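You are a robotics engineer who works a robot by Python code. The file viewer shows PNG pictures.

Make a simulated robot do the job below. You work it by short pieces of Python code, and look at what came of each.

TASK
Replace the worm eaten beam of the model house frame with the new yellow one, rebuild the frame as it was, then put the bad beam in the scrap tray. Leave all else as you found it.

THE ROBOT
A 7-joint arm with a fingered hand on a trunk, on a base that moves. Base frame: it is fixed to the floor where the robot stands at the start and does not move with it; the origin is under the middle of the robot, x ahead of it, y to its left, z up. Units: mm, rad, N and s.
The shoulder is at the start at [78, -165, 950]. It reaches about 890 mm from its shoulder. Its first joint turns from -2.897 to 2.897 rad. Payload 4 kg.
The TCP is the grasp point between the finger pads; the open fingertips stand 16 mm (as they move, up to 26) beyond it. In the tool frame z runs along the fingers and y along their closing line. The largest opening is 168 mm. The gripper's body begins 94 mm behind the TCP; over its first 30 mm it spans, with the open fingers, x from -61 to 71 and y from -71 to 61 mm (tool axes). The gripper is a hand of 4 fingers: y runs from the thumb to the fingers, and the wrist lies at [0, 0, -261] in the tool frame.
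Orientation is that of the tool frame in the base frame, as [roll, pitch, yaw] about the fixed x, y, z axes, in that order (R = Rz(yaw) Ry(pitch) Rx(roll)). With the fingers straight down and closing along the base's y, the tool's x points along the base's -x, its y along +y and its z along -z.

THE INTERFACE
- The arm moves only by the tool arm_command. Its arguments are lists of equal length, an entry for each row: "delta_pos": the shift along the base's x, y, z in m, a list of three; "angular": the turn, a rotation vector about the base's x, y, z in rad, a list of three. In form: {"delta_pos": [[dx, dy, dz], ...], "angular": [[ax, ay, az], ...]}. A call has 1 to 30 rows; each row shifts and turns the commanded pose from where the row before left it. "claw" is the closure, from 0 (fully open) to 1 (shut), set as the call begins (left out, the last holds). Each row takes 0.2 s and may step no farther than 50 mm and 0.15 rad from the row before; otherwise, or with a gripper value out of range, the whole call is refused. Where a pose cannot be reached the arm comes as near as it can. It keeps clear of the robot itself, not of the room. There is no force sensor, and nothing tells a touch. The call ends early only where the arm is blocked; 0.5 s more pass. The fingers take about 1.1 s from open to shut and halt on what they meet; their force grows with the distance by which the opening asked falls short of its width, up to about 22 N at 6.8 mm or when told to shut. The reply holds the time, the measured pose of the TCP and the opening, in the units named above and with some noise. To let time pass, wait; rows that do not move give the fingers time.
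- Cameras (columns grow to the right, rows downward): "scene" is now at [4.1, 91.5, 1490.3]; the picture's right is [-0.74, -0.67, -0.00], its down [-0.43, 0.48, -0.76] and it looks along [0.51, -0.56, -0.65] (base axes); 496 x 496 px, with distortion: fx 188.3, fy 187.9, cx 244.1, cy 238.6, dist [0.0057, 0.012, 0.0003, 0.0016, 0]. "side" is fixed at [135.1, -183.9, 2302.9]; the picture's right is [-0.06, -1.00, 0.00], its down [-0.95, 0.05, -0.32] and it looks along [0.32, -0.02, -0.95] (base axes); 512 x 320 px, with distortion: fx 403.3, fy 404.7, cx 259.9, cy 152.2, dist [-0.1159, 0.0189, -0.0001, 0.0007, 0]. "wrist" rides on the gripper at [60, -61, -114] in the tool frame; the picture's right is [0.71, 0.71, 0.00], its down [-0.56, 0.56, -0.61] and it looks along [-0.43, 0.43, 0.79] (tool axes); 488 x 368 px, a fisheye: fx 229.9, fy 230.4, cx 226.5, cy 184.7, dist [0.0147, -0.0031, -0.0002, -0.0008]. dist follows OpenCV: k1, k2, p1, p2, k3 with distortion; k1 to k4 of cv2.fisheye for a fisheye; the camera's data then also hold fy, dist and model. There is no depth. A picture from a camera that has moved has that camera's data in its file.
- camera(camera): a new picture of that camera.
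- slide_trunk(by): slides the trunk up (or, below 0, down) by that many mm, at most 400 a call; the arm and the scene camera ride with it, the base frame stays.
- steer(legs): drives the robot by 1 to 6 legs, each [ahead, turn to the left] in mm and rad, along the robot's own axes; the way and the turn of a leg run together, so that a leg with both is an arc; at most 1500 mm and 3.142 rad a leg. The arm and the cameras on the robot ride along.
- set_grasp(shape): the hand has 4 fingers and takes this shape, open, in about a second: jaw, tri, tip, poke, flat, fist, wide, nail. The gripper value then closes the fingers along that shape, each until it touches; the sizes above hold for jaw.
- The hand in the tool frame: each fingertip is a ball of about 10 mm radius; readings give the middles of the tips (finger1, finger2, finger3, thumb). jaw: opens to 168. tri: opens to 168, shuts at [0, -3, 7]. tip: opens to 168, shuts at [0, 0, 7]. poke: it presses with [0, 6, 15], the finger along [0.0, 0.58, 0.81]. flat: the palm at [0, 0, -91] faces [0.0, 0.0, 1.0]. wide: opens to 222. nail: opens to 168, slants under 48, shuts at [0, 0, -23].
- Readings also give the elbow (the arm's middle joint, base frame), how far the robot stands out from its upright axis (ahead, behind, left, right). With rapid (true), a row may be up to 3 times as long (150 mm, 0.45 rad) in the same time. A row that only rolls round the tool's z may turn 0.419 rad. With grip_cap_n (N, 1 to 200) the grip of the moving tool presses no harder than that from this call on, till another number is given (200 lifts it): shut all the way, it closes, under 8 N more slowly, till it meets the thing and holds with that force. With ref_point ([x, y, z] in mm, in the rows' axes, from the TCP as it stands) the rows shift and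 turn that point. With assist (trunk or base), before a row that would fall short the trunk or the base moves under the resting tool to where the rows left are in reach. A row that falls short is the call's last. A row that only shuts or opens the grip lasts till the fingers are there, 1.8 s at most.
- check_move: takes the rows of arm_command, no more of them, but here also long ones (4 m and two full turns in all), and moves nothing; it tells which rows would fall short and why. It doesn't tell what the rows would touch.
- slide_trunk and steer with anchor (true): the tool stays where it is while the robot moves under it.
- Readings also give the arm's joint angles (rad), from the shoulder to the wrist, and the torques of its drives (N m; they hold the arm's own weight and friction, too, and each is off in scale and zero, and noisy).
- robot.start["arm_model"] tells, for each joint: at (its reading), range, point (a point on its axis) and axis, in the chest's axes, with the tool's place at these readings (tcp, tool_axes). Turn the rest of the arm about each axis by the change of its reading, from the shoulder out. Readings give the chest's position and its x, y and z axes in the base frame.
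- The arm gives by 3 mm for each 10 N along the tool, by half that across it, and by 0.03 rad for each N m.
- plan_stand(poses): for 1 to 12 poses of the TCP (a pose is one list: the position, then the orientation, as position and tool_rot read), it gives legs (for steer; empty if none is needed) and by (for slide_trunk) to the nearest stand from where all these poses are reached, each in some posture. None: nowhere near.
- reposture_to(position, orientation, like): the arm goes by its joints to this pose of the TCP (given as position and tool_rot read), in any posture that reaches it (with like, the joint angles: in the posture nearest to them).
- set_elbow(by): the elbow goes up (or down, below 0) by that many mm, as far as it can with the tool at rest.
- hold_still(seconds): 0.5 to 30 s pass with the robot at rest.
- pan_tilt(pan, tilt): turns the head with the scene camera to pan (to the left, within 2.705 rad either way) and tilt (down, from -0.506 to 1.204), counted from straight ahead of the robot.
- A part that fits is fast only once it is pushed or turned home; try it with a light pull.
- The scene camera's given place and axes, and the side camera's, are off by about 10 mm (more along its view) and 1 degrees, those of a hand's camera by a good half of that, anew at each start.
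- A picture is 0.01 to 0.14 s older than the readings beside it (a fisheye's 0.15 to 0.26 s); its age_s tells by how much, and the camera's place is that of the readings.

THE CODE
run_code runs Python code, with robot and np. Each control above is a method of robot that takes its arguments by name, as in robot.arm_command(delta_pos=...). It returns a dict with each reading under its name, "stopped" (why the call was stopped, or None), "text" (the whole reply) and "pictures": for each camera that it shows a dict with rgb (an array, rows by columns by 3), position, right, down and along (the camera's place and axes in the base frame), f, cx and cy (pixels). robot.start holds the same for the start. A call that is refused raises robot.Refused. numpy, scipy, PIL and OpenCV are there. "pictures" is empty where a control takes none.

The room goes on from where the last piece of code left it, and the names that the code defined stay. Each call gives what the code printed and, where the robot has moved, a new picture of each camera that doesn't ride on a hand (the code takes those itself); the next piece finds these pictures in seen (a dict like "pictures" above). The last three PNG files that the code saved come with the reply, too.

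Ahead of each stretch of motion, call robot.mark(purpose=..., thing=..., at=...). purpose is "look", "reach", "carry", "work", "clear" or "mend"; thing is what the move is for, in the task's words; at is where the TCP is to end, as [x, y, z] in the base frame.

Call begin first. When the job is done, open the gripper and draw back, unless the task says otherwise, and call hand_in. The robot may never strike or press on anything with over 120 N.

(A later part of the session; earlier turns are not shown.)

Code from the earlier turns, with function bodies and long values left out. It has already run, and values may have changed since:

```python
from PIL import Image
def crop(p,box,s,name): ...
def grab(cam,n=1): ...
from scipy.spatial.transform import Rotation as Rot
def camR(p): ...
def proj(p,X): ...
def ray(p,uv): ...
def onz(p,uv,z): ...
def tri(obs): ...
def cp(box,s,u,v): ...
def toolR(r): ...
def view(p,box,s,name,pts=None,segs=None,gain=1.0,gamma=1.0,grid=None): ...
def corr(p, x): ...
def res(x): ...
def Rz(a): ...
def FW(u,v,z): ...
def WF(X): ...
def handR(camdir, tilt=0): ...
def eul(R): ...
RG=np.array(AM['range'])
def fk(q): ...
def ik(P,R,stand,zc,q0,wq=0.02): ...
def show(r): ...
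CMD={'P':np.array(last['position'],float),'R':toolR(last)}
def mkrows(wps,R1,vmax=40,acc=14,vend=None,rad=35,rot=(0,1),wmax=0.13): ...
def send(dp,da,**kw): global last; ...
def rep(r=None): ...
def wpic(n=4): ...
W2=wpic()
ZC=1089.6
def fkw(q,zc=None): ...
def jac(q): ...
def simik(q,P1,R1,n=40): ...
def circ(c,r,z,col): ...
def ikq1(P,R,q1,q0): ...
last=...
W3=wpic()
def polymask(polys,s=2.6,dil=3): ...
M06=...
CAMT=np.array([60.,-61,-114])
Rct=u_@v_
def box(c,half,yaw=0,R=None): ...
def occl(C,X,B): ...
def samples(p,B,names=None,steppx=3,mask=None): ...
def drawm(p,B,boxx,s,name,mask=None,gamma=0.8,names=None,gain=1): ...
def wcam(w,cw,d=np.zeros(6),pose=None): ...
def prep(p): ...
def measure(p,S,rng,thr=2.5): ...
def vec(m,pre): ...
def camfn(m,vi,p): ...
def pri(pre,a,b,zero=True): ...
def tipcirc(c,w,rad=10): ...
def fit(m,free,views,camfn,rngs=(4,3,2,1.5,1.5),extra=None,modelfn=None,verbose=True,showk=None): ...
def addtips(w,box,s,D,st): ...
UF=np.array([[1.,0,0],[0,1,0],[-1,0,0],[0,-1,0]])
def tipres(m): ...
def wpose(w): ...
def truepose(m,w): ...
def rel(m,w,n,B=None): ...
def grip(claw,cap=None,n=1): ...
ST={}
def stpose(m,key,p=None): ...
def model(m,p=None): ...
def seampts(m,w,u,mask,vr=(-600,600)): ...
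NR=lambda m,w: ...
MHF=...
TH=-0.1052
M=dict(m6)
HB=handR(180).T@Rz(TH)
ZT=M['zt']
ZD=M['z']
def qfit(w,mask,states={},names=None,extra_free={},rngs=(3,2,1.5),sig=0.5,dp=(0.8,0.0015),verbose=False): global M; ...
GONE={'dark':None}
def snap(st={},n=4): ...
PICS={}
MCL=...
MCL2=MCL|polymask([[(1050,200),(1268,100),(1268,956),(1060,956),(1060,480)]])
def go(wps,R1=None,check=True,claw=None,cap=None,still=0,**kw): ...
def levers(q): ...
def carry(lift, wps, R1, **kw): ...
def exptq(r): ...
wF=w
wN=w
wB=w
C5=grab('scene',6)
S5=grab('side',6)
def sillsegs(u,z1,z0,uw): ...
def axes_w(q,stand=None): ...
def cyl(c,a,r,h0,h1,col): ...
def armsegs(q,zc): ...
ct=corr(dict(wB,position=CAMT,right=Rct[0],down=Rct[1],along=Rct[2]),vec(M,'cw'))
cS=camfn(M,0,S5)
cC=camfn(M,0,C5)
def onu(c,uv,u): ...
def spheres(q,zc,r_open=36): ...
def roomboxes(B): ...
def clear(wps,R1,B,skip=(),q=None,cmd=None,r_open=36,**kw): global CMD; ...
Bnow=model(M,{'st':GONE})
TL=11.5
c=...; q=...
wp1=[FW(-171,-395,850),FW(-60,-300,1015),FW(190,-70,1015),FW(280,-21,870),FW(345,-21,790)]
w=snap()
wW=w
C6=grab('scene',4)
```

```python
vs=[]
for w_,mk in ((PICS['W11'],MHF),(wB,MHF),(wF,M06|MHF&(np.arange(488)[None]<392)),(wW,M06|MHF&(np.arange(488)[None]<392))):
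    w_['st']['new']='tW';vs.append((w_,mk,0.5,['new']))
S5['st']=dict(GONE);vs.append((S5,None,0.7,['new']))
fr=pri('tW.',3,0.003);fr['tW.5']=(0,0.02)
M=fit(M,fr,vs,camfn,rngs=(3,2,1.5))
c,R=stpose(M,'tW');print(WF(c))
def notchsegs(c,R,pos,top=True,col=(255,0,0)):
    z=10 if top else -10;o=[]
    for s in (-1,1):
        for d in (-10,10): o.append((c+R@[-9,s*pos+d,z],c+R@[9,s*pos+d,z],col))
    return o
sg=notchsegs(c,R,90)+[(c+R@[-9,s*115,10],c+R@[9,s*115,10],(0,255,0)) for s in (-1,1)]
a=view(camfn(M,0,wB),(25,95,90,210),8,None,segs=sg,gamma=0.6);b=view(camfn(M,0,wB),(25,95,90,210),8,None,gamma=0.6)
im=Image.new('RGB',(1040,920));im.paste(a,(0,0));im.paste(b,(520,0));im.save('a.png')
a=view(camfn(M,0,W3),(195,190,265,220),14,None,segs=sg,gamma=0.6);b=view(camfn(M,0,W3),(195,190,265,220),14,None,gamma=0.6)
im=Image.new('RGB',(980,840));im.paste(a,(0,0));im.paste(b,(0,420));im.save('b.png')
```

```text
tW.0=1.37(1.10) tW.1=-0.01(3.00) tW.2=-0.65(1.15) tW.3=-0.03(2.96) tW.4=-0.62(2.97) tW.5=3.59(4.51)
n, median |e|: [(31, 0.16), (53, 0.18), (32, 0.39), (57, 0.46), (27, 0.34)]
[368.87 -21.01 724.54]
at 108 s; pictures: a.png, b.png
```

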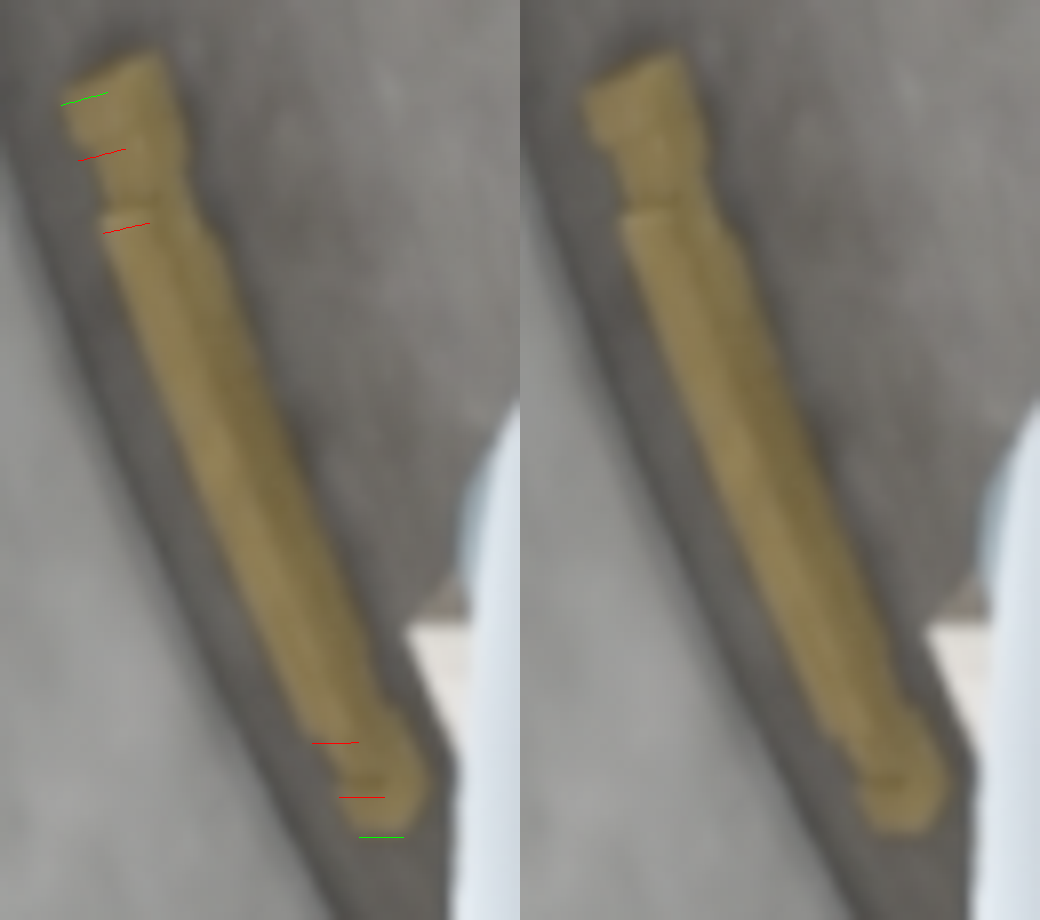

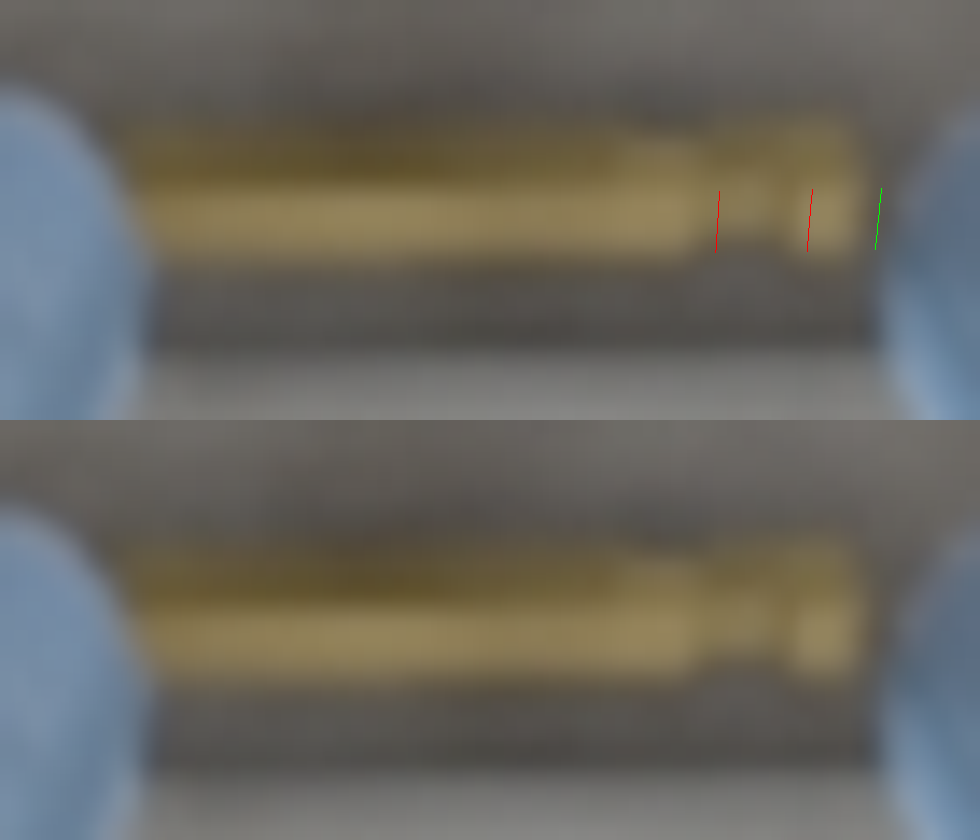

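```python
ST['tW']=('F',[367.3,-25.3,726.5],Rz(0.012))
for i in range(6): M['tW.%d'%i]=0.
RN=Rz(0.013)@handR(180,TL)
go([FW(361,-25.3,766),FW(364.5,-25.3,744)],RN,vmax=12,acc=7,vend=4,claw=0.70,still=1,rad=15)
w=snap();wW2=w
qfit(w,MHF&(np.arange(488)[None]<392)|M06|MCL,{'tW':(2,0.01)},verbose=True,rngs=(4,3,2,1.5))
print(rel(M,w,'new',model(M,w)))
drawm(camfn(M,0,w),model(M,w),(0,0,488,368),2.6,'a.png',M06,gamma=0.7)
```

```text
8 rows
t 109.6 meas(F) [365.06 -24.2  744.8 ] cmd(F) [364.5 -25.3 744. ] rot err mrad(F) [ 0.15  6.15 -8.45] open 49.2 stop None
  q [0.351, -0.571, 1.346, 0.756, 0.066, 0.848, -0.613] trunk [-571.0, 19.0] tips [[33.6, 0.4, 6.5], [-0.7, 33.7, 7.2], [-33.8, 0.2, 7.2], [0.2, -34.9, 7.8]]
  tq [0.14, -0.26, -20.48, -6.05, 0.2, -0.34, -0.04]
dW28_0=0.68(0.63) dW28_1=-0.07(0.80) dW28_2=0.76(0.47) dW28_3=0.96(0.96) dW28_4=-0.31(1.48) dW28_5=-0.72(1.24) tW.0=-0.34(1.13) tW.1=-0.00(2.00) tW.2=0.61(0.97) tW.3=-1.34(6.75) tW.4=-2.59(8.23) tW.5=1.14(7.67)
n, median |e|: [(99, 0.14)]
W28 true-cmd (F) [1.36 0.45 1.29] [ 0.84  2.26 -4.78]
(array([ -2.51,  -0.48, -18.04]), array([ -1.73, 195.89,   5.13]))
at 110 s; pictures: scene, side, a.png
```

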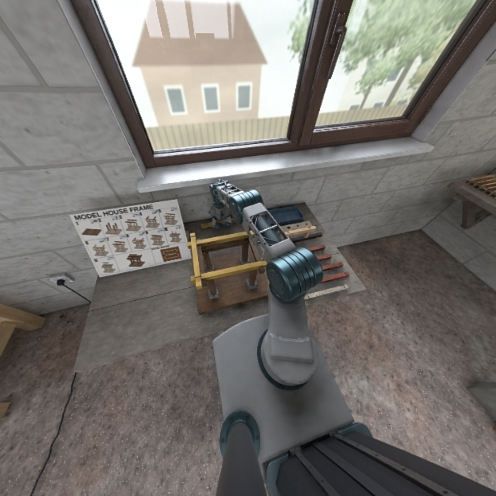

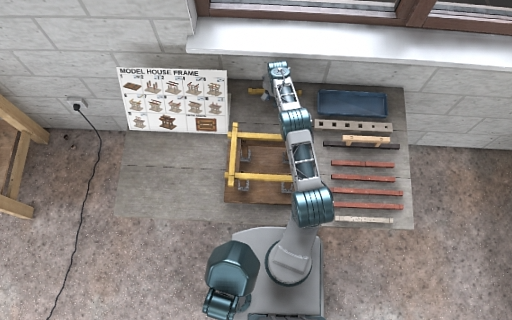

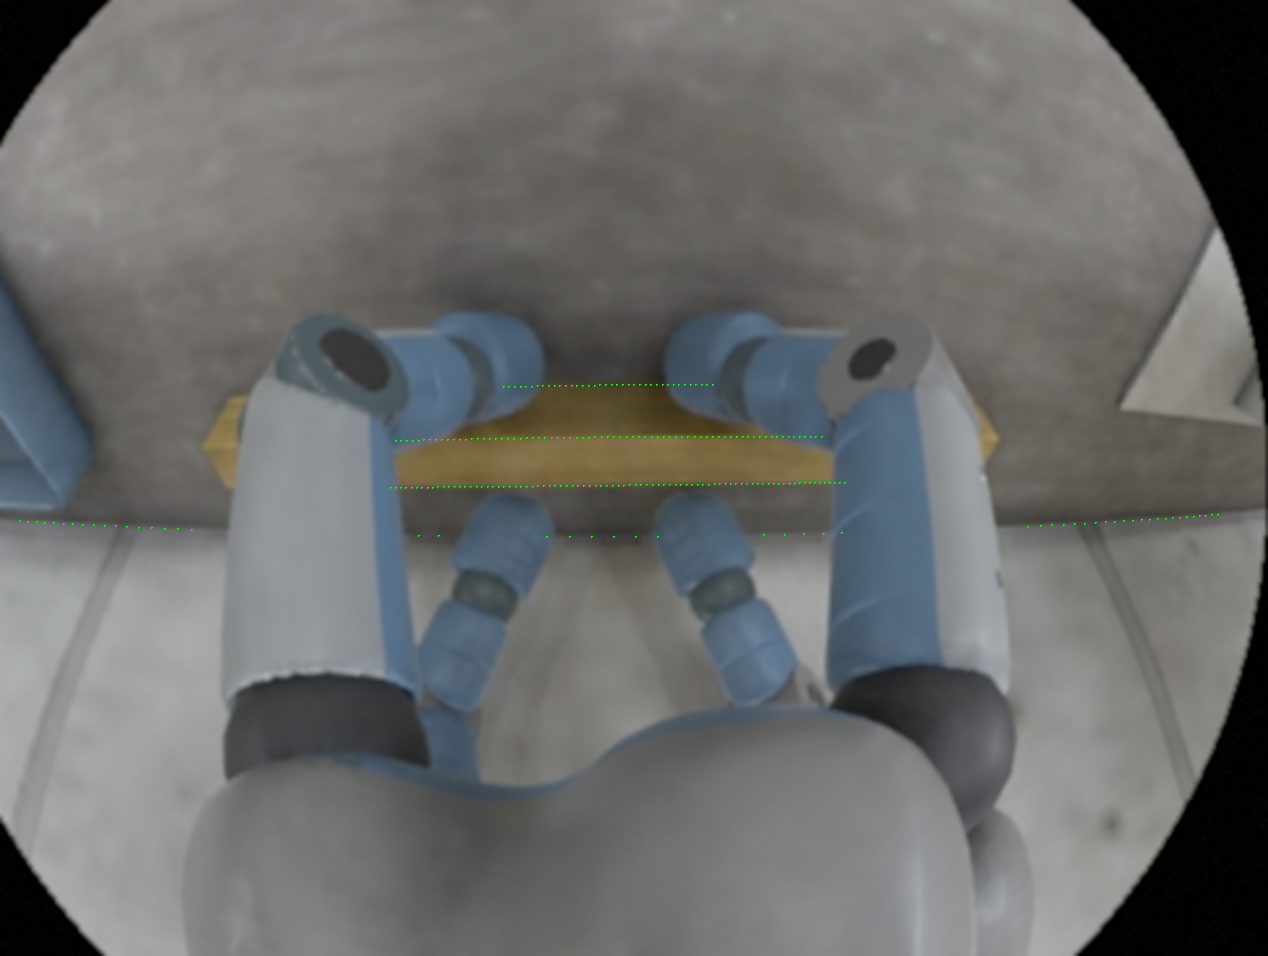

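```python
dp=np.array([[0,0,-0.0015],[0,0,0],[0,0,0],[0,0,0],[0,0,0],[0,0,0]])
r=send(dp,np.zeros((6,3)),claw=1.0,grip_cap_n=8);rep();print(r['joint torques'])
ST['hW']=('hand',[-2,-0.5,-16.3],Rot.from_rotvec([0,0.15,0]).as_matrix())
w=snap({'new':'hW'});wW3=w
fr={'hW.%d'%i:(0,s) for i,s in enumerate([3,2,3,0.02,0.1,0.02])}
qfit(w,MCL,extra_free=fr,verbose=True,rngs=(5,4,3,2,1.5))
print(rel(M,w,'new',model(M,w)))
drawm(camfn(M,0,w),model(M,w),(50,110,420,240),3.5,'a.png',MCL,gamma=0.6)
view(w,(50,110,420,240),3.5,'b.png',gamma=0.6)
```

```text
t 111.2 meas(F) [364.74 -24.03 742.7 ] cmd(F) [364.5 -25.3 742.5] rot err mrad(F) [ 0.82  4.04 -0.17] open 27.4 stop None
  q [0.349, -0.569, 1.349, 0.754, 0.065, 0.846, -0.621] trunk [-571.0, 19.0] tips [[23.5, 0.3, 6.1], [-0.2, 22.2, 5.6], [-22.8, 0.3, 6.4], [-0.3, -22.4, 7.2]]
[-0.3, -0.06, -20.15, -6.54, 0.14, -0.35, -0.03]
dW29_0=0.37(0.66) dW29_1=-0.04(0.80) dW29_2=0.52(0.48) dW29_3=-1.35(0.94) dW29_4=-0.01(1.48) dW29_5=0.95(1.25) hW.0=1.23(0.16) hW.1=1.43(0.97) hW.2=0.88(0.19) hW.3=0.76(9.39) hW.4=-0.04(0.01) hW.5=17.10(6.58)
n, median |e|: [(161, 0.19)]
W29 true-cmd (F) [0.57 1.22 0.75] [-1.55  2.36  0.98]
(array([ -0.77,   0.93, -15.42]), array([ -0.52, 114.77,  17.12]))
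at 111 s; pictures: scene, side, a.png, b.png
```

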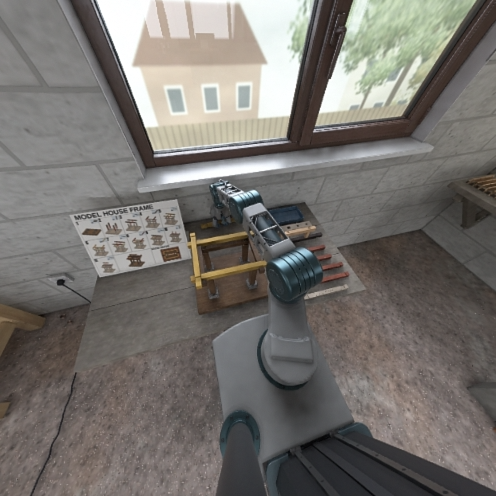

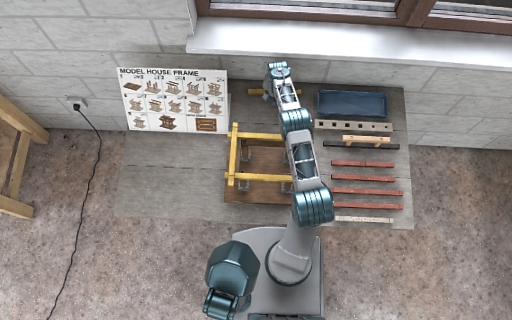

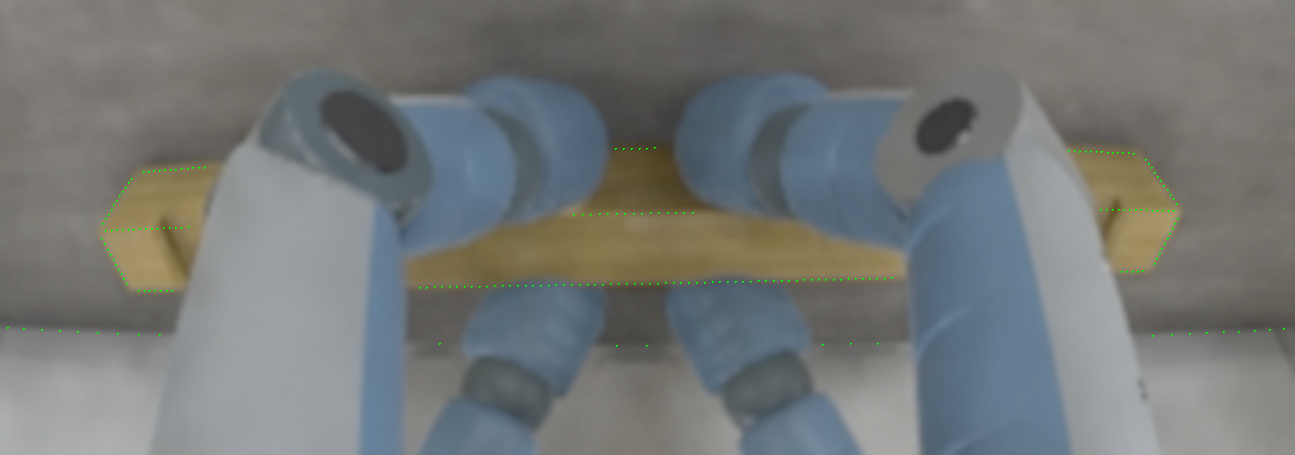

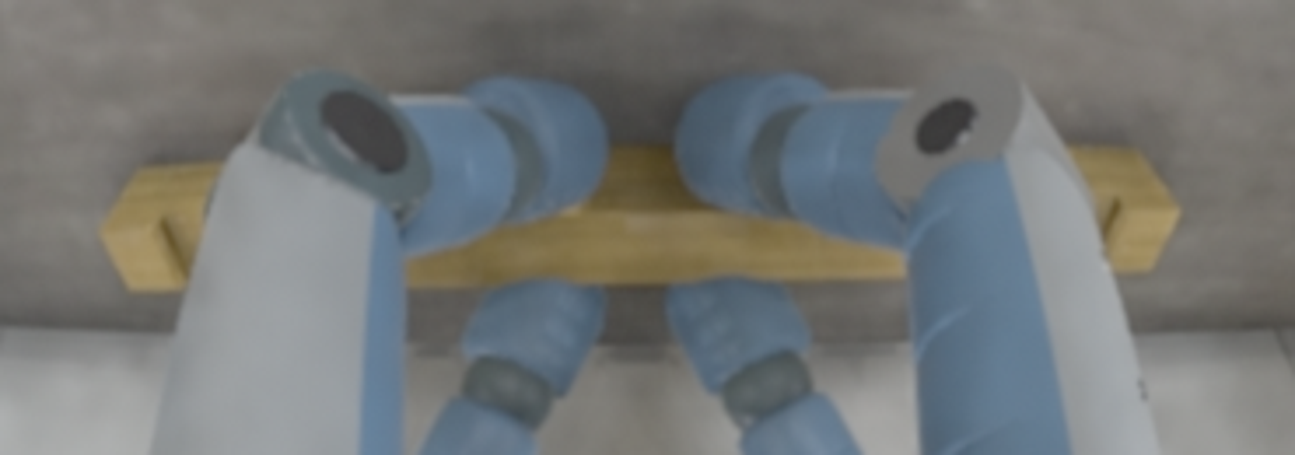

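```python
robot.mark(purpose="carry",thing="new yellow beam",at=[float(a) for a in FW(0,-120,965)])
go([FW(352,-26,772)],vmax=10,acc=4,vend=8)
w=snap({'new':'hW'});wW4=w
qfit(w,MCL,extra_free=fr,verbose=True,rngs=(5,4,3,2,1.5))
print(rel(M,w,'new',model(M,w)))
drawm(camfn(M,0,w),model(M,w),(50,110,420,240),3.5,'a.png',MCL,gamma=0.6)
```

```text
5 rows
t 112.9 meas(F) [351.84 -25.7  772.4 ] cmd(F) [352. -26. 772.] rot err mrad(F) [ 1.53  4.75 -0.17] open 27.6 stop None
  q [0.454, -0.705, 1.253, 0.845, 0.073, 0.852, -0.597] trunk [-571.0, 19.0] tips [[23.5, 0.3, 6.1], [-0.2, 22.2, 5.6], [-22.8, 0.3, 6.4], [-0.3, -22.4, 7.2]]
  tq [0.19, -0.39, -20.41, -6.09, 0.06, -0.21, 0.01]
dW30_0=-0.29(0.63) dW30_1=0.03(0.80) dW30_2=-0.36(0.52) dW30_3=-0.99(1.01) dW30_4=0.26(1.47) dW30_5=0.82(1.19) hW.0=0.82(0.16) hW.1=2.06(0.91) hW.2=1.28(0.21) hW.3=0.23(8.77) hW.4=-0.02(0.01) hW.5=8.04(5.81)
n, median |e|: [(166, 0.23)]
W30 true-cmd (F) [-0.05  0.49 -0.34] [-0.9   2.8   1.01]
(array([ -1.18,   1.56, -15.02]), array([ -0.38, 127.39,   8.04]))
at 113 s; pictures: scene, side, a.png
```

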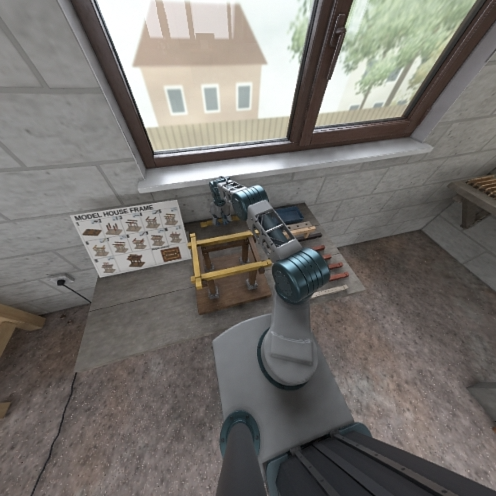

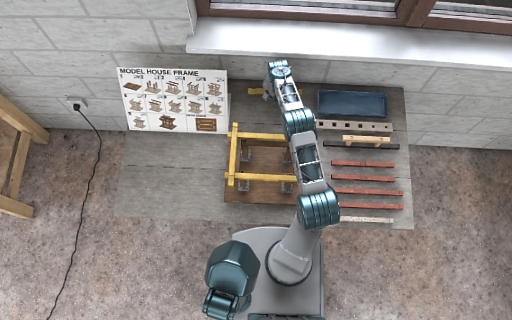

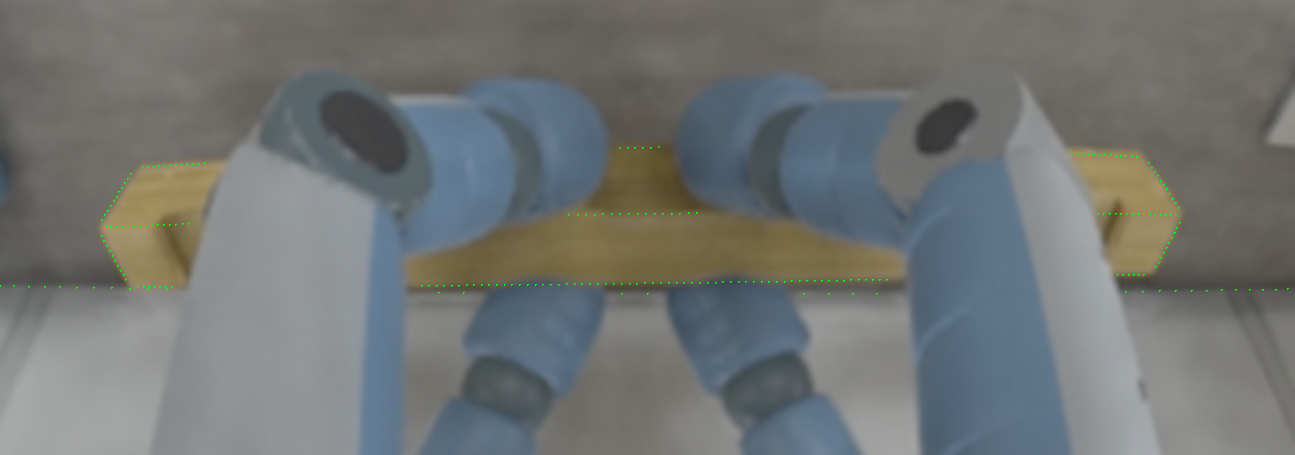

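```python
def inhand(key,m=None):
    m=m or M;kind,c,R=ST[key];d=vec(m,key+'.');return np.array(c,float)+d[:3],Rot.from_rotvec(d[3:]).as_matrix()@R
def handfor(cF,yaw,ch,Rhb):
    # tool pose that puts the held beam at centre cF (frame axes) with that yaw
    Rb=Rz(TH+yaw);Rh=Rb@Rhb.T;return FW(*cF)-Rh@ch,Rh@HB.T
def rebase(key):
    c,R=inhand(key);ST[key]=(ST[key][0],c,R)
    for i in range(6): M[key+'.%d'%i]=0.
ST['hW']=('hand',[-1.2,1.4,-15.0],Rot.from_rotvec([0,0.118,0.008]).as_matrix())
for i in range(6): M['hW.%d'%i]=0.
ZS={'new':ZD-46,'redN':ZD-34,'redF':ZD-34,'redL':ZD-22,'redR':ZD-22,'dark':ZD-10}
P,R=handfor([0,-120.2,ZS['new']+40],np.pi/2-0.005,*inhand('hW'));print(WF(P))
GONE['new']=None;Bnow=model(M,{'st':GONE})
wp=[FW(270,-35,870),FW(200,-70,1020),FW(60,-110,1025),P]
q,c=clear(wp,R,Bnow,r_open=23,vmax=40,acc=14,vend=6,rad=60,rot=(0.42,0.95))
go(wp,R,vmax=40,acc=14,vend=6,rad=60,rot=(0.42,0.95),still=1)
w=snap({'new':'hW'},6);wW5=w
qfit(w,MCL2,extra_free={'hW.%d'%i:(0,s) for i,s in enumerate([1,1,1,0.005,0.03,0.01])},verbose=True)
drawm(camfn(M,0,w),model(M,w),(0,0,488,368),2.6,'a.png',MCL2)
view(w,(70,90,400,240),3.8,'b.png',gamma=0.8)
```

```text
[   1.4  -120.79 1005.2 ]
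27 rows; q [ 1.34 -1.56  0.09  1.91 -0.25  1.1  -1.88] margin [1.52 0.79 0.83 0.66 1.19 0.86 1.12]
   {'wall': (np.float64(37.1), 'kn', [349.0, -26.0, 776.0]), 'sill': (np.float64(35.9), 'j6', [349.0, -26.0, 776.0]), 'yelF': (np.float64(44.5), 'tip', [27.0, -116.0, 1014.0])}
28 rows
t 118.9 meas(F) [   1.13 -120.25 1006.6 ] cmd(F) [   1.4  -120.79 1005.2 ] rot err mrad(F) [ 0.52  4.67 -4.81] open 28.5 stop None
  q [1.279, -1.499, 0.058, 1.951, -0.253, 1.094, -1.88] trunk [-577.0, 13.0] tips [[22.4, 0.0, 4.6], [-0.2, 22.2, 5.6], [-22.8, 0.3, 6.4], [-1.0, -22.4, 6.2]]
  tq [-0.3, 0.12, -9.21, -6.48, -0.24, -0.08, -0.03]
dW31_0=0.03(0.13) dW31_1=-0.53(0.11) dW31_2=0.15(0.12) dW31_3=-1.18(0.46) dW31_4=2.11(0.44) dW31_5=-1.62(0.63) hW.0=0.30(0.16) hW.1=0.52(0.44) hW.2=0.23(0.18) hW.3=1.32(4.06) hW.4=-24.42(7.77) hW.5=0.73(2.88)
n, median |e|: [(633, 0.23)]
W31 true-cmd (F) [-0.35 -0.81  0.39] [-1.74  4.   -3.72]
at 119 s; pictures: scene, side, a.png, b.png
```

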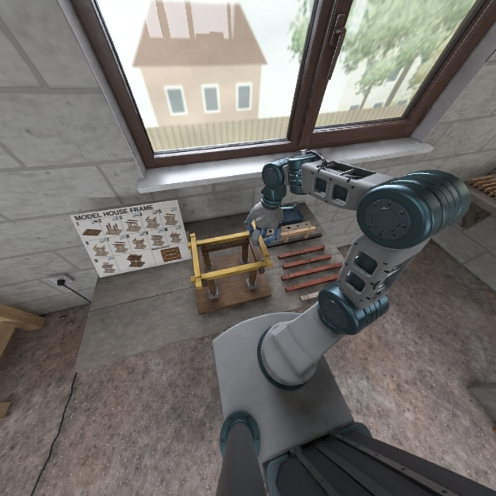

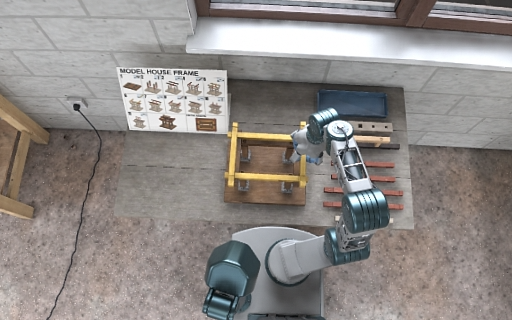

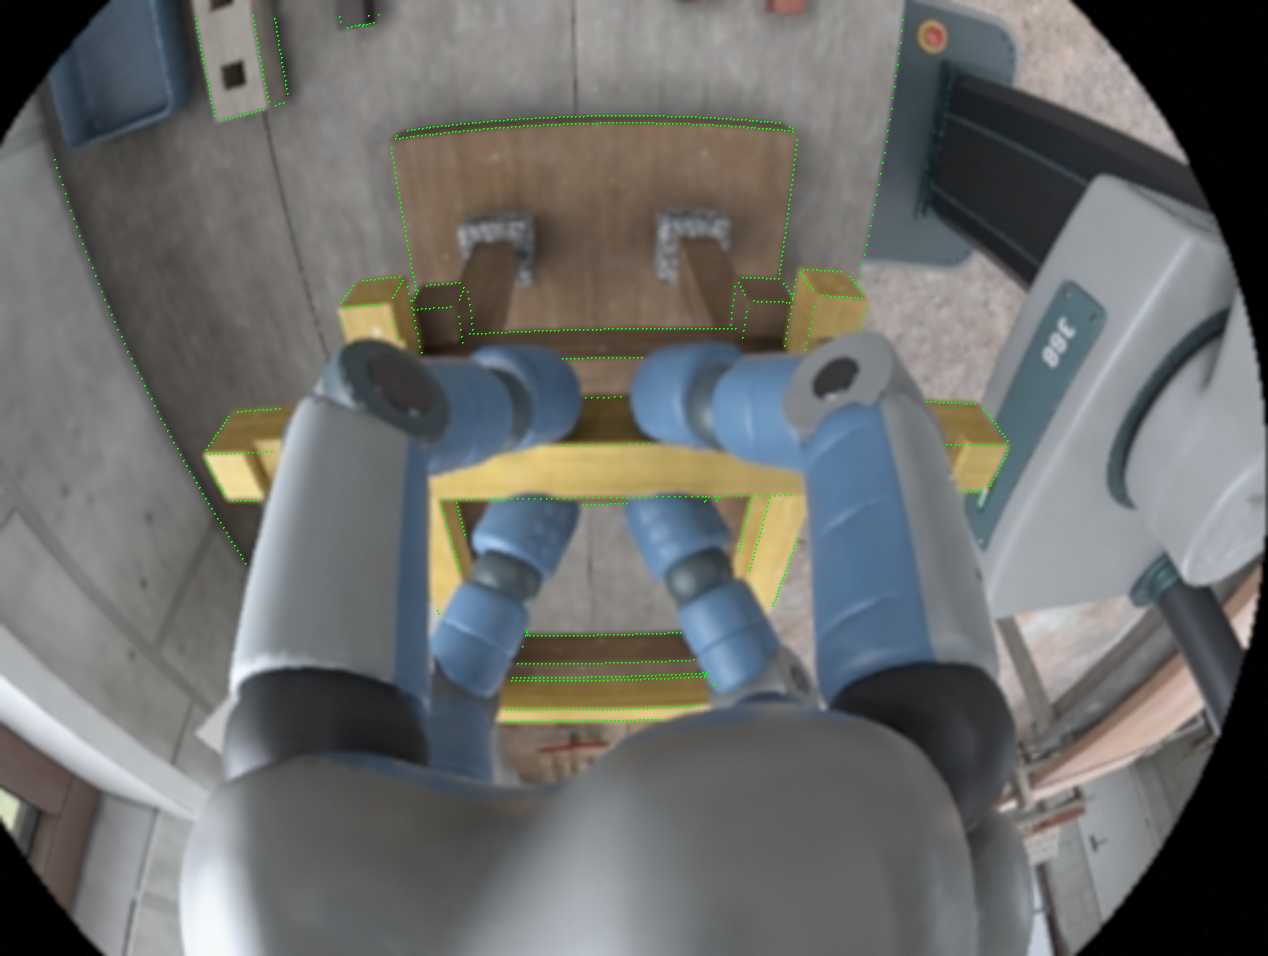

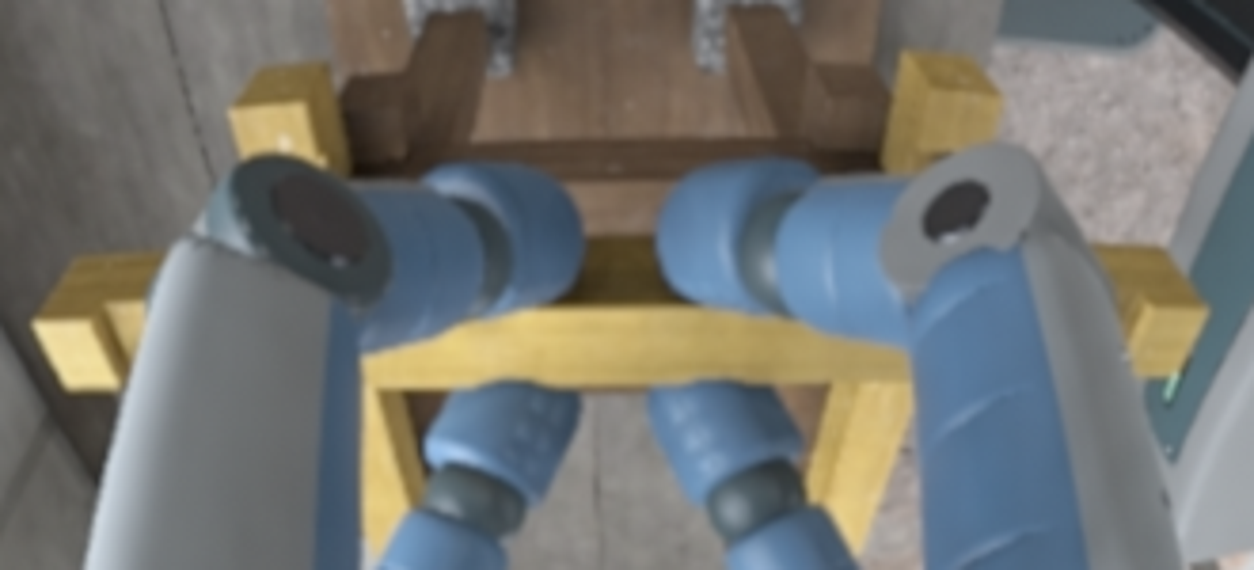

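```python
_samples=samples
def samples(p,B,names=None,steppx=2.2,mask=None): return _samples(p,B,names,steppx,mask)
MH2=M06|MHF&(np.arange(488)[None]<392)
def fnames(w,excl=('table','rack','ridge','postL','postR')):
    return [n for n in model(M,w) if n not in excl and not (n in w.get('st',{}) and ST[w['st'][n]][0]=='F')]
W15=PICS['W15']
vs=[(W15,MH2,0.5,fnames(W15)),(wF,MH2,0.5,fnames(wF)),(wN,MH2,0.5,fnames(wN)),(wB,MHF,0.5,fnames(wB)),(wW5,MCL2,0.5,fnames(wW5)),(W3,M06,0.7,fnames(W3))]
fr={}
for w_,*_ in vs: fr.update(pri('d%s_'%w_['id'],0.8,0.002))
for n in 'yelF yelN yelL brnF brnN brnL brnR redF redN redL redR yelR'.split(): fr.update({n+'.u':(0,0.5),n+'.v':(0,0.5),n+'.a':(0,4)})
fr.update({'base.u':(0,1),'base.v':(0,1),'base.a':(0,5),'Bu':(None,3),'Bv':(None,3),'zb':(None,3),'zt':(None,1),'L4':(290,1),'L6':(260,2)})
fr.update({'hW.%d'%i:(0,s) for i,s in enumerate([1,1,1,0.005,0.03,0.01])})
M=fit(M,fr,vs,camfn,rngs=(2,1.5,1.5))
def where(w,n):
    c,hf,R=model(M,w)[n];return WF(c),Rz(-TH)@R
def inspect_(w,n,yaw):
    c,R=where(w,n);e=Rot.from_matrix(R@Rz(yaw).T).as_rotvec()*1000
    print(n,'centre',c,'above seat %.2f'%(c[2]-ZS.get(n,0)),'rot mrad',e);return c,R
inspect_(wW5,'new',np.pi/2)
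for n in ('yelF','yelN'):
    c,R=where(wW5,n);print(n,'notch',c+R@[0,-120,0])
drawm(camfn(M,0,wW5),model(M,wW5),(70,90,400,240),3.8,'a.png',MCL2)
```

```text
yelF.u=0.03(0.12) yelF.v=0.11(0.21) yelF.a=-4.15(1.23) yelN.u=0.42(0.11) yelN.v=0.02(0.25) yelN.a=-2.11(1.12) yelL.u=0.32(0.25) yelL.v=-0.33(0.17) yelL.a=-1.63(1.61) brnF.u=0.21(0.12) brnF.v=0.21(0.37) brnF.a=-0.57(1.06) brnN.u=-0.19(0.14) brnN.v=-0.10(0.37) brnN.a=-1.34(1.75) brnL.u=-0.09(0.34) brnL.v=-0.44(0.16) brnL.a=0.02(1.34) brnR.u=-0.15(0.34) brnR.v=0.34(0.16) brnR.a=2.63(1.83) redF.u=0.17(0.13) redF.v=-0.25(0.27) redF.a=-2.33(1.00) redN.u=0.23(0.11) redN.v=0.23(0.26) redN.a=-1.50(0.89) redL.u=0.05(0.20) redL.v=0.22(0.18) redL.a=0.94(1.09) redR.u=-0.13(0.35) redR.v=0.39(0.25) redR.a=-1.70(2.37) yelR.u=0.17(0.20) yelR.v=0.24(0.17) yelR.a=-4.17(1.27) base.u=0.16(0.26) base.v=-0.00(0.22) base.a=2.79(0.91) Bu=247.60(0.44) Bv=318.06(0.37) zb=743.83(0.38) zt=715.29(0.43) L4=289.06(0.35) L6=259.15(0.79) hW.0=0.28(0.13) hW.1=0.46(0.42) hW.2=0.27(0.15) hW.3=1.48(3.98) hW.4=-25.51(6.73) hW.5=0.84(2.78)
n, median |e|: [(926, 0.25), (1061, 0.23), (700, 0.26), (500, 0.18), (722, 0.23), (1291, 0.18)]
new centre [  -0.69 -120.07  990.31] above seat 40.15 rot mrad [23.78  4.85 -6.49]
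yelF notch [  74.53 -119.9   938.17]
yelN notch [ -74.84 -119.99  938.17]
at 119 s; pictures: a.png
```

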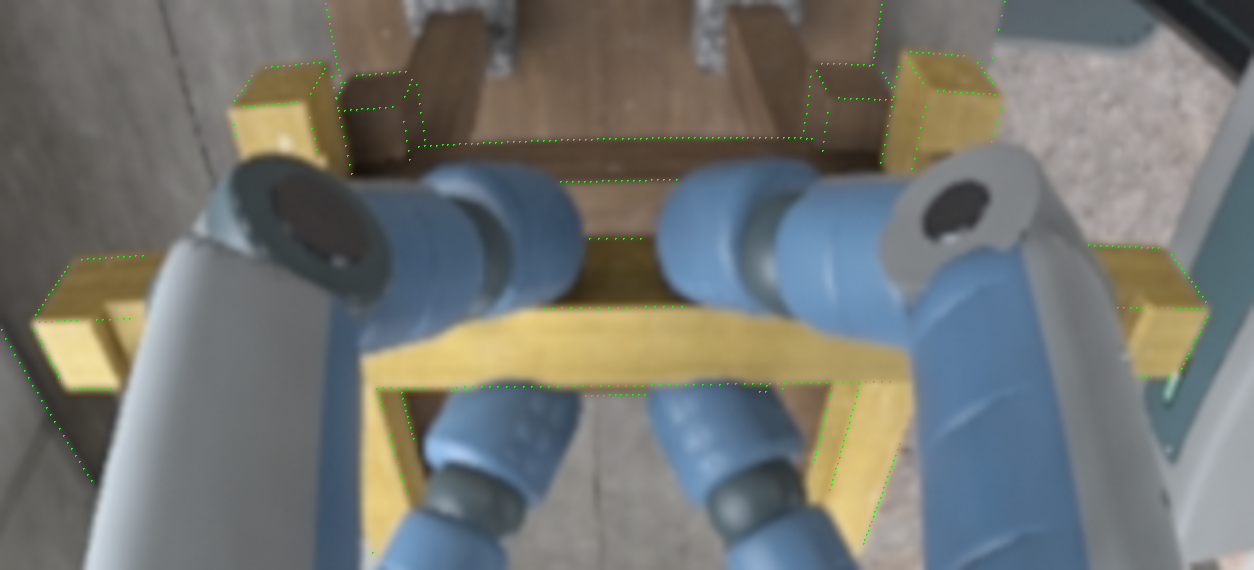

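```python
def corrected(w,n,tu,tv,yaw,above,gain=(1,1,1)):
    c,hf,R=model(M,w)[n];e=Rot.from_matrix(Rz(TH+yaw)@R.T).as_rotvec();e=Rz(TH)@((Rz(-TH)@e)*np.array(gain))
    dR=Rot.from_rotvec(e).as_matrix();P0,R0=w['cmd']
    return FW(tu,tv,ZS[n]+above)+dR@(P0-c),dR@R0
def hfree(k,s=(0.6,0.6,0.6,0.004,0.02,0.006)): return {k+'.%d'%i:(0,a) for i,a in enumerate(s)}
rebase('hW')
P,R=corrected(wW5,'new',-0.15,-119.95,np.pi/2-0.001,11)
go([P],R,vmax=10,acc=6,vend=4,rot=(0,0.6),still=1)
w=snap({'new':'hW'},6);wW6=w
qfit(w,MCL2,extra_free=hfree('hW'),names=fnames(w),verbose=True,rngs=(2,1.5,1.5))
inspect_(w,'new',np.pi/2)
drawm(camfn(M,0,w),model(M,w),(0,0,488,368),2.6,'a.png',MCL2)
```

```text
6 rows
t 120.7 meas(F) [   1.94 -121.27  976.4 ] cmd(F) [   1.87 -120.31  976.08] rot err mrad(F) [-2.63  4.25 -0.09] open 28.0 stop None
  q [1.271, -1.529, 0.093, 2.014, -0.164, 1.0, -1.937] trunk [-577.0, 13.0] tips [[22.5, -0.1, 6.3], [-0.5, 23.2, 6.2], [-22.8, 0.3, 6.4], [-1.0, -22.4, 6.2]]
  tq [-0.02, -0.05, -10.06, -5.97, -0.09, -0.12, -0.05]
dW32_0=0.42(0.14) dW32_1=0.32(0.10) dW32_2=-0.59(0.12) dW32_3=-2.02(0.48) dW32_4=2.00(1.01) dW32_5=1.02(0.73) hW.0=0.16(0.13) hW.1=-0.81(0.32) hW.2=-0.34(0.15) hW.3=-4.58(2.96) hW.4=-2.07(6.41) hW.5=5.18(2.16)
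n, median |e|: [(629, 0.23)]
W32 true-cmd (F) [ 0.58 -0.53 -0.6 ] [-3.52  3.27  0.54]
new centre [   1.42 -120.23  960.4 ] above seat 10.24 rot mrad [ 0.25 -5.5   6.82]
at 121 s; pictures: scene, side, a.png
```

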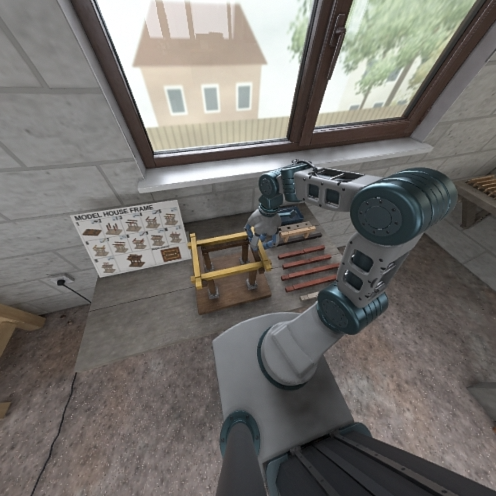

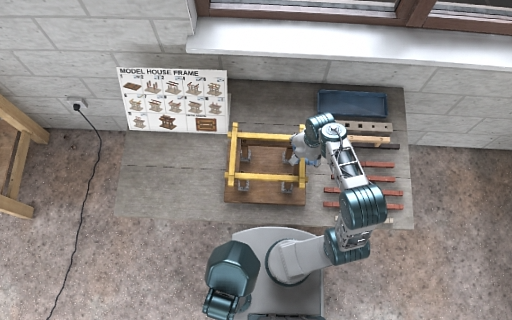

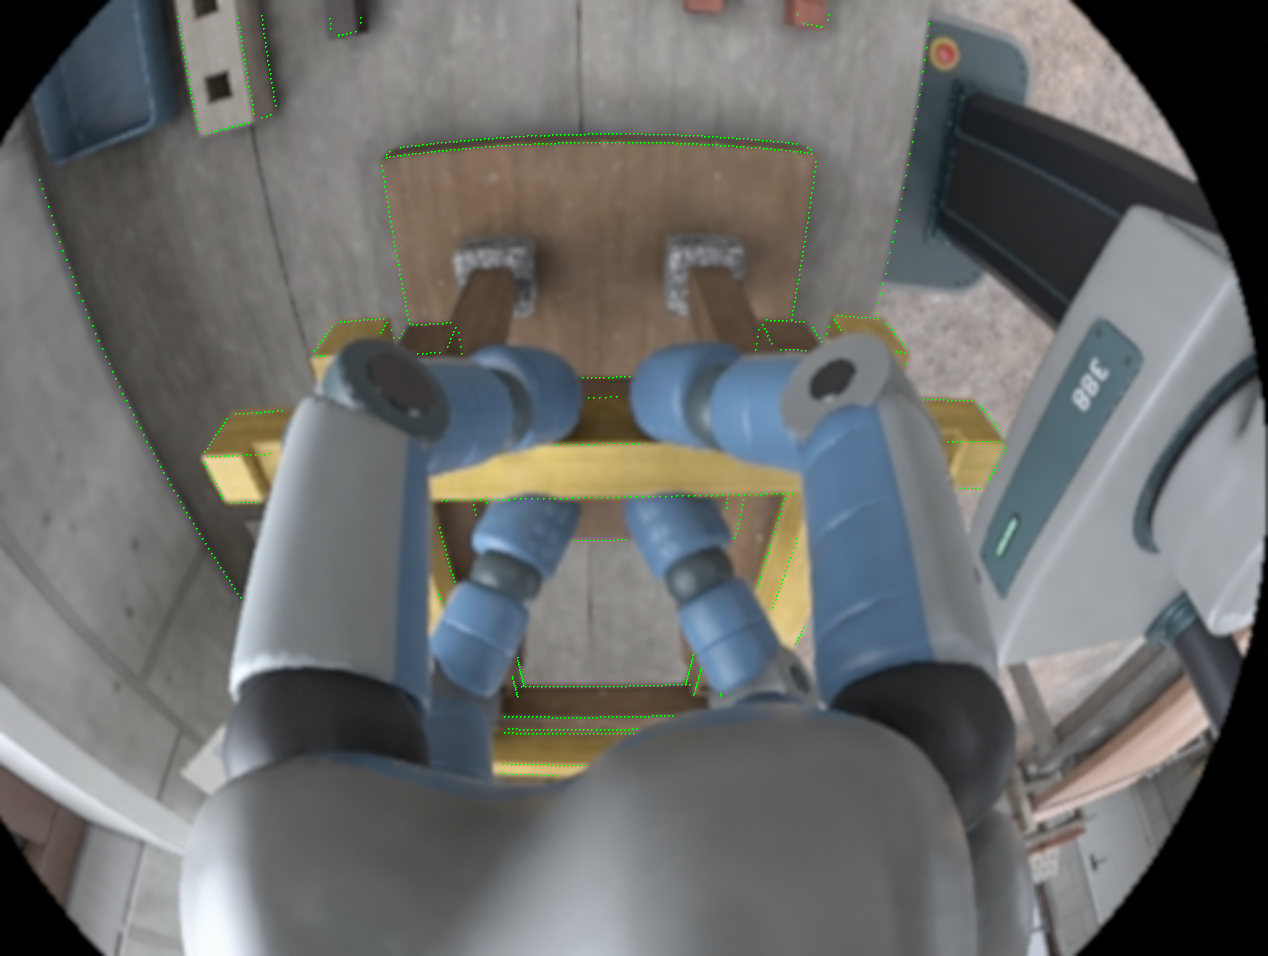

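```python
rebase('hW')
P,R=corrected(wW6,'new',0.05,-119.95,np.pi/2+0.0005,9.5,gain=(1,0.6,1))
P0=CMD['P'].copy();rv=Rot.from_matrix(R@CMD['R'].T).as_rotvec()
def insert(P,R,down,steps=(1.5,2,2,2,1.5,1)):
    rv=Rot.from_matrix(R@CMD['R'].T).as_rotvec();st=np.array(steps)*down/sum(steps)
    dp=np.array([(P-CMD['P'])/1000]+[[0,0,-s/1000] for s in st]+[[0,0,0]]);da=np.zeros_like(dp);da[0]=rv
    r=send(dp,da);rep(r);print('  tq',r['joint torques'],'free',exptq(r));return r
insert(P,R,10.0)
w=snap({'new':'hW'},6);wW7=w
qfit(w,MCL2,extra_free=hfree('hW',(1,1,1.5,0.008,0.03,0.01)),names=fnames(w),verbose=True,rngs=(3,2,1.5,1.5),dp=(1.2,0.003))
inspect_(w,'new',np.pi/2)
drawm(camfn(M,0,w),model(M,w),(0,0,488,368),2.6,'a.png',MCL2)
```

```text
t 122.8 meas(F) [   2.16 -120.44  966.2 ] cmd(F) [   0.55 -120.03  965.34] rot err mrad(F) [-0.99 -1.88 -1.83] open 28.3 stop None
  q [1.269, -1.534, 0.106, 2.037, -0.154, 0.963, -1.934] trunk [-577.0, 13.0] tips [[22.7, 0.9, 4.8], [-0.5, 23.2, 6.2], [-22.8, 0.3, 6.4], [-1.0, -22.4, 6.2]]
  tq [0.0, -0.1, -9.03, -5.16, 0.02, -0.22, -0.04] free (np.float64(-9.86), np.float64(-5.76))
dW33_0=0.02(0.18) dW33_1=0.22(0.11) dW33_2=0.06(0.12) dW33_3=-2.84(0.52) dW33_4=0.16(1.23) dW33_5=0.16(0.81) hW.0=0.22(0.13) hW.1=0.10(0.50) hW.2=0.38(0.15) hW.3=1.05(4.86) hW.4=-13.96(6.52) hW.5=1.14(3.42)
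n, median |e|: [(598, 0.19)]
W33 true-cmd (F) [0.57 0.06 0.49] [-3.53 -0.95 -1.24]
new centre [   0.01 -119.17  951.15] above seat 0.99 rot mrad [13.93 -5.7  -0.07]
at 123 s; pictures: scene, side, a.png
```

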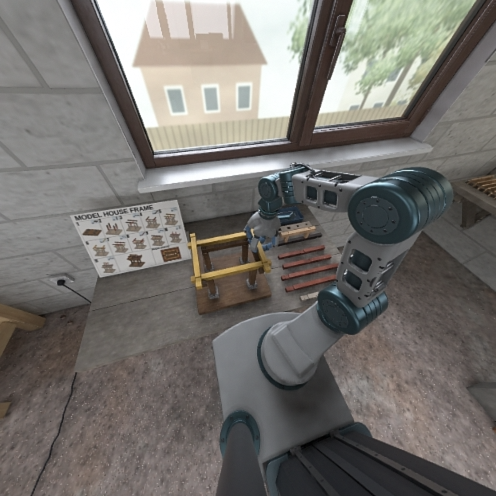

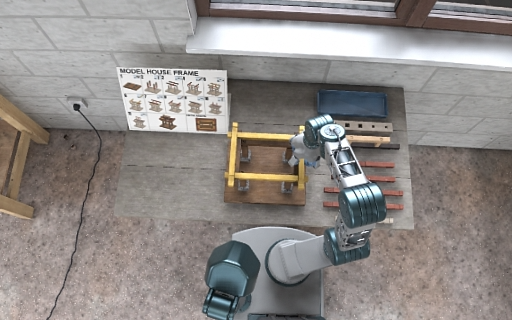

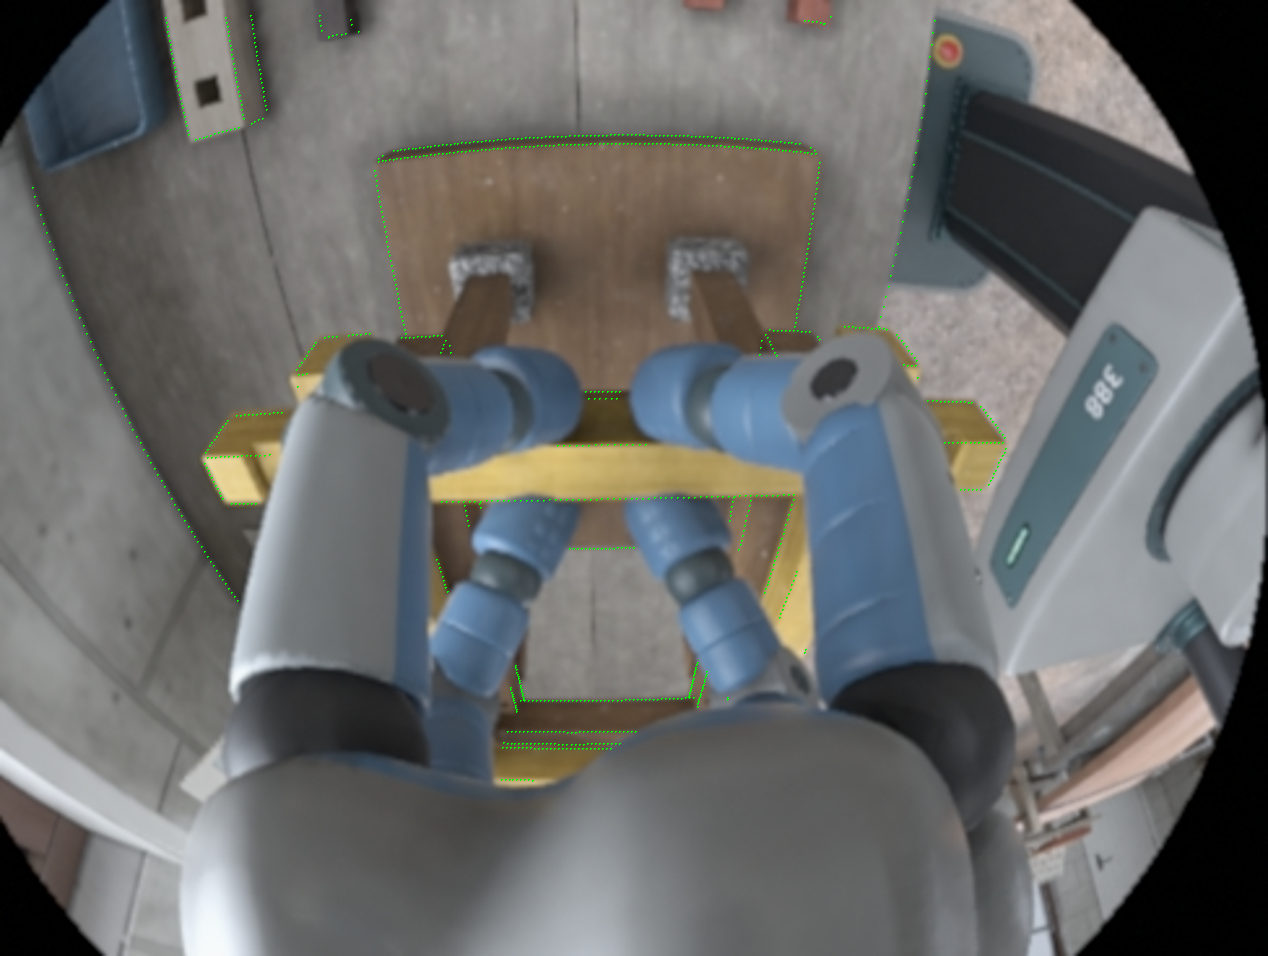

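```python
robot.mark(purpose="clear",thing="new yellow beam",at=[float(a) for a in FW(0,-120,1010)])
grip(0.64)
ST['sW']=('F',[0,-120,ZS['new']],Rz(np.pi/2));GONE['new']='sW'
w=snap({},6);wW8=w
def fnames(w,excl=('table','rack','ridge','postL','postR')):
    return [n for n in model(M,w) if n not in excl and not (n in w.get('st',{}) and w['st'][n].startswith('t'))]
qfit(w,MHF,extra_free=hfree('sW',(1,1,1.5,0.02,0.01,0.01)),names=fnames(w),verbose=True,rngs=(3,2,1.5,1.5),dp=(1.2,0.003))
inspect_(w,'new',np.pi/2)
drawm(camfn(M,0,w),model(M,w),(0,0,488,368),2.6,'a.png',MHF)
```

```text
t 124.0 meas(F) [   0.79 -119.88  966.1 ] cmd(F) [   0.55 -120.03  965.34] rot err mrad(F) [-1.67  0.25 -2.76] open 62.3 stop None
  q [1.269, -1.534, 0.108, 2.039, -0.154, 0.962, -1.934] trunk [-577.0, 13.0] tips [[39.8, -0.8, 6.7], [0.0, 40.1, 6.0], [-40.4, 0.1, 7.5], [0.0, -40.6, 6.1]]
dW34_0=0.70(0.18) dW34_1=0.40(0.11) dW34_2=-0.64(0.12) dW34_3=-2.58(0.51) dW34_4=1.16(1.33) dW34_5=-0.91(0.82) sW.0=-0.28(0.89) sW.1=-0.54(0.36) sW.2=2.51(0.42) sW.3=-4.07(4.68) sW.4=-0.24(6.59) sW.5=-2.30(5.79)
n, median |e|: [(599, 0.17)]
W34 true-cmd (F) [ 0.74  0.08 -0.65] [-3.69  0.85 -2.16]
new centre [  -0.28 -120.54  952.67] above seat 2.51 rot mrad [-4.07 -0.24 -2.3 ]
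at 124 s; pictures: scene, side, a.png
```

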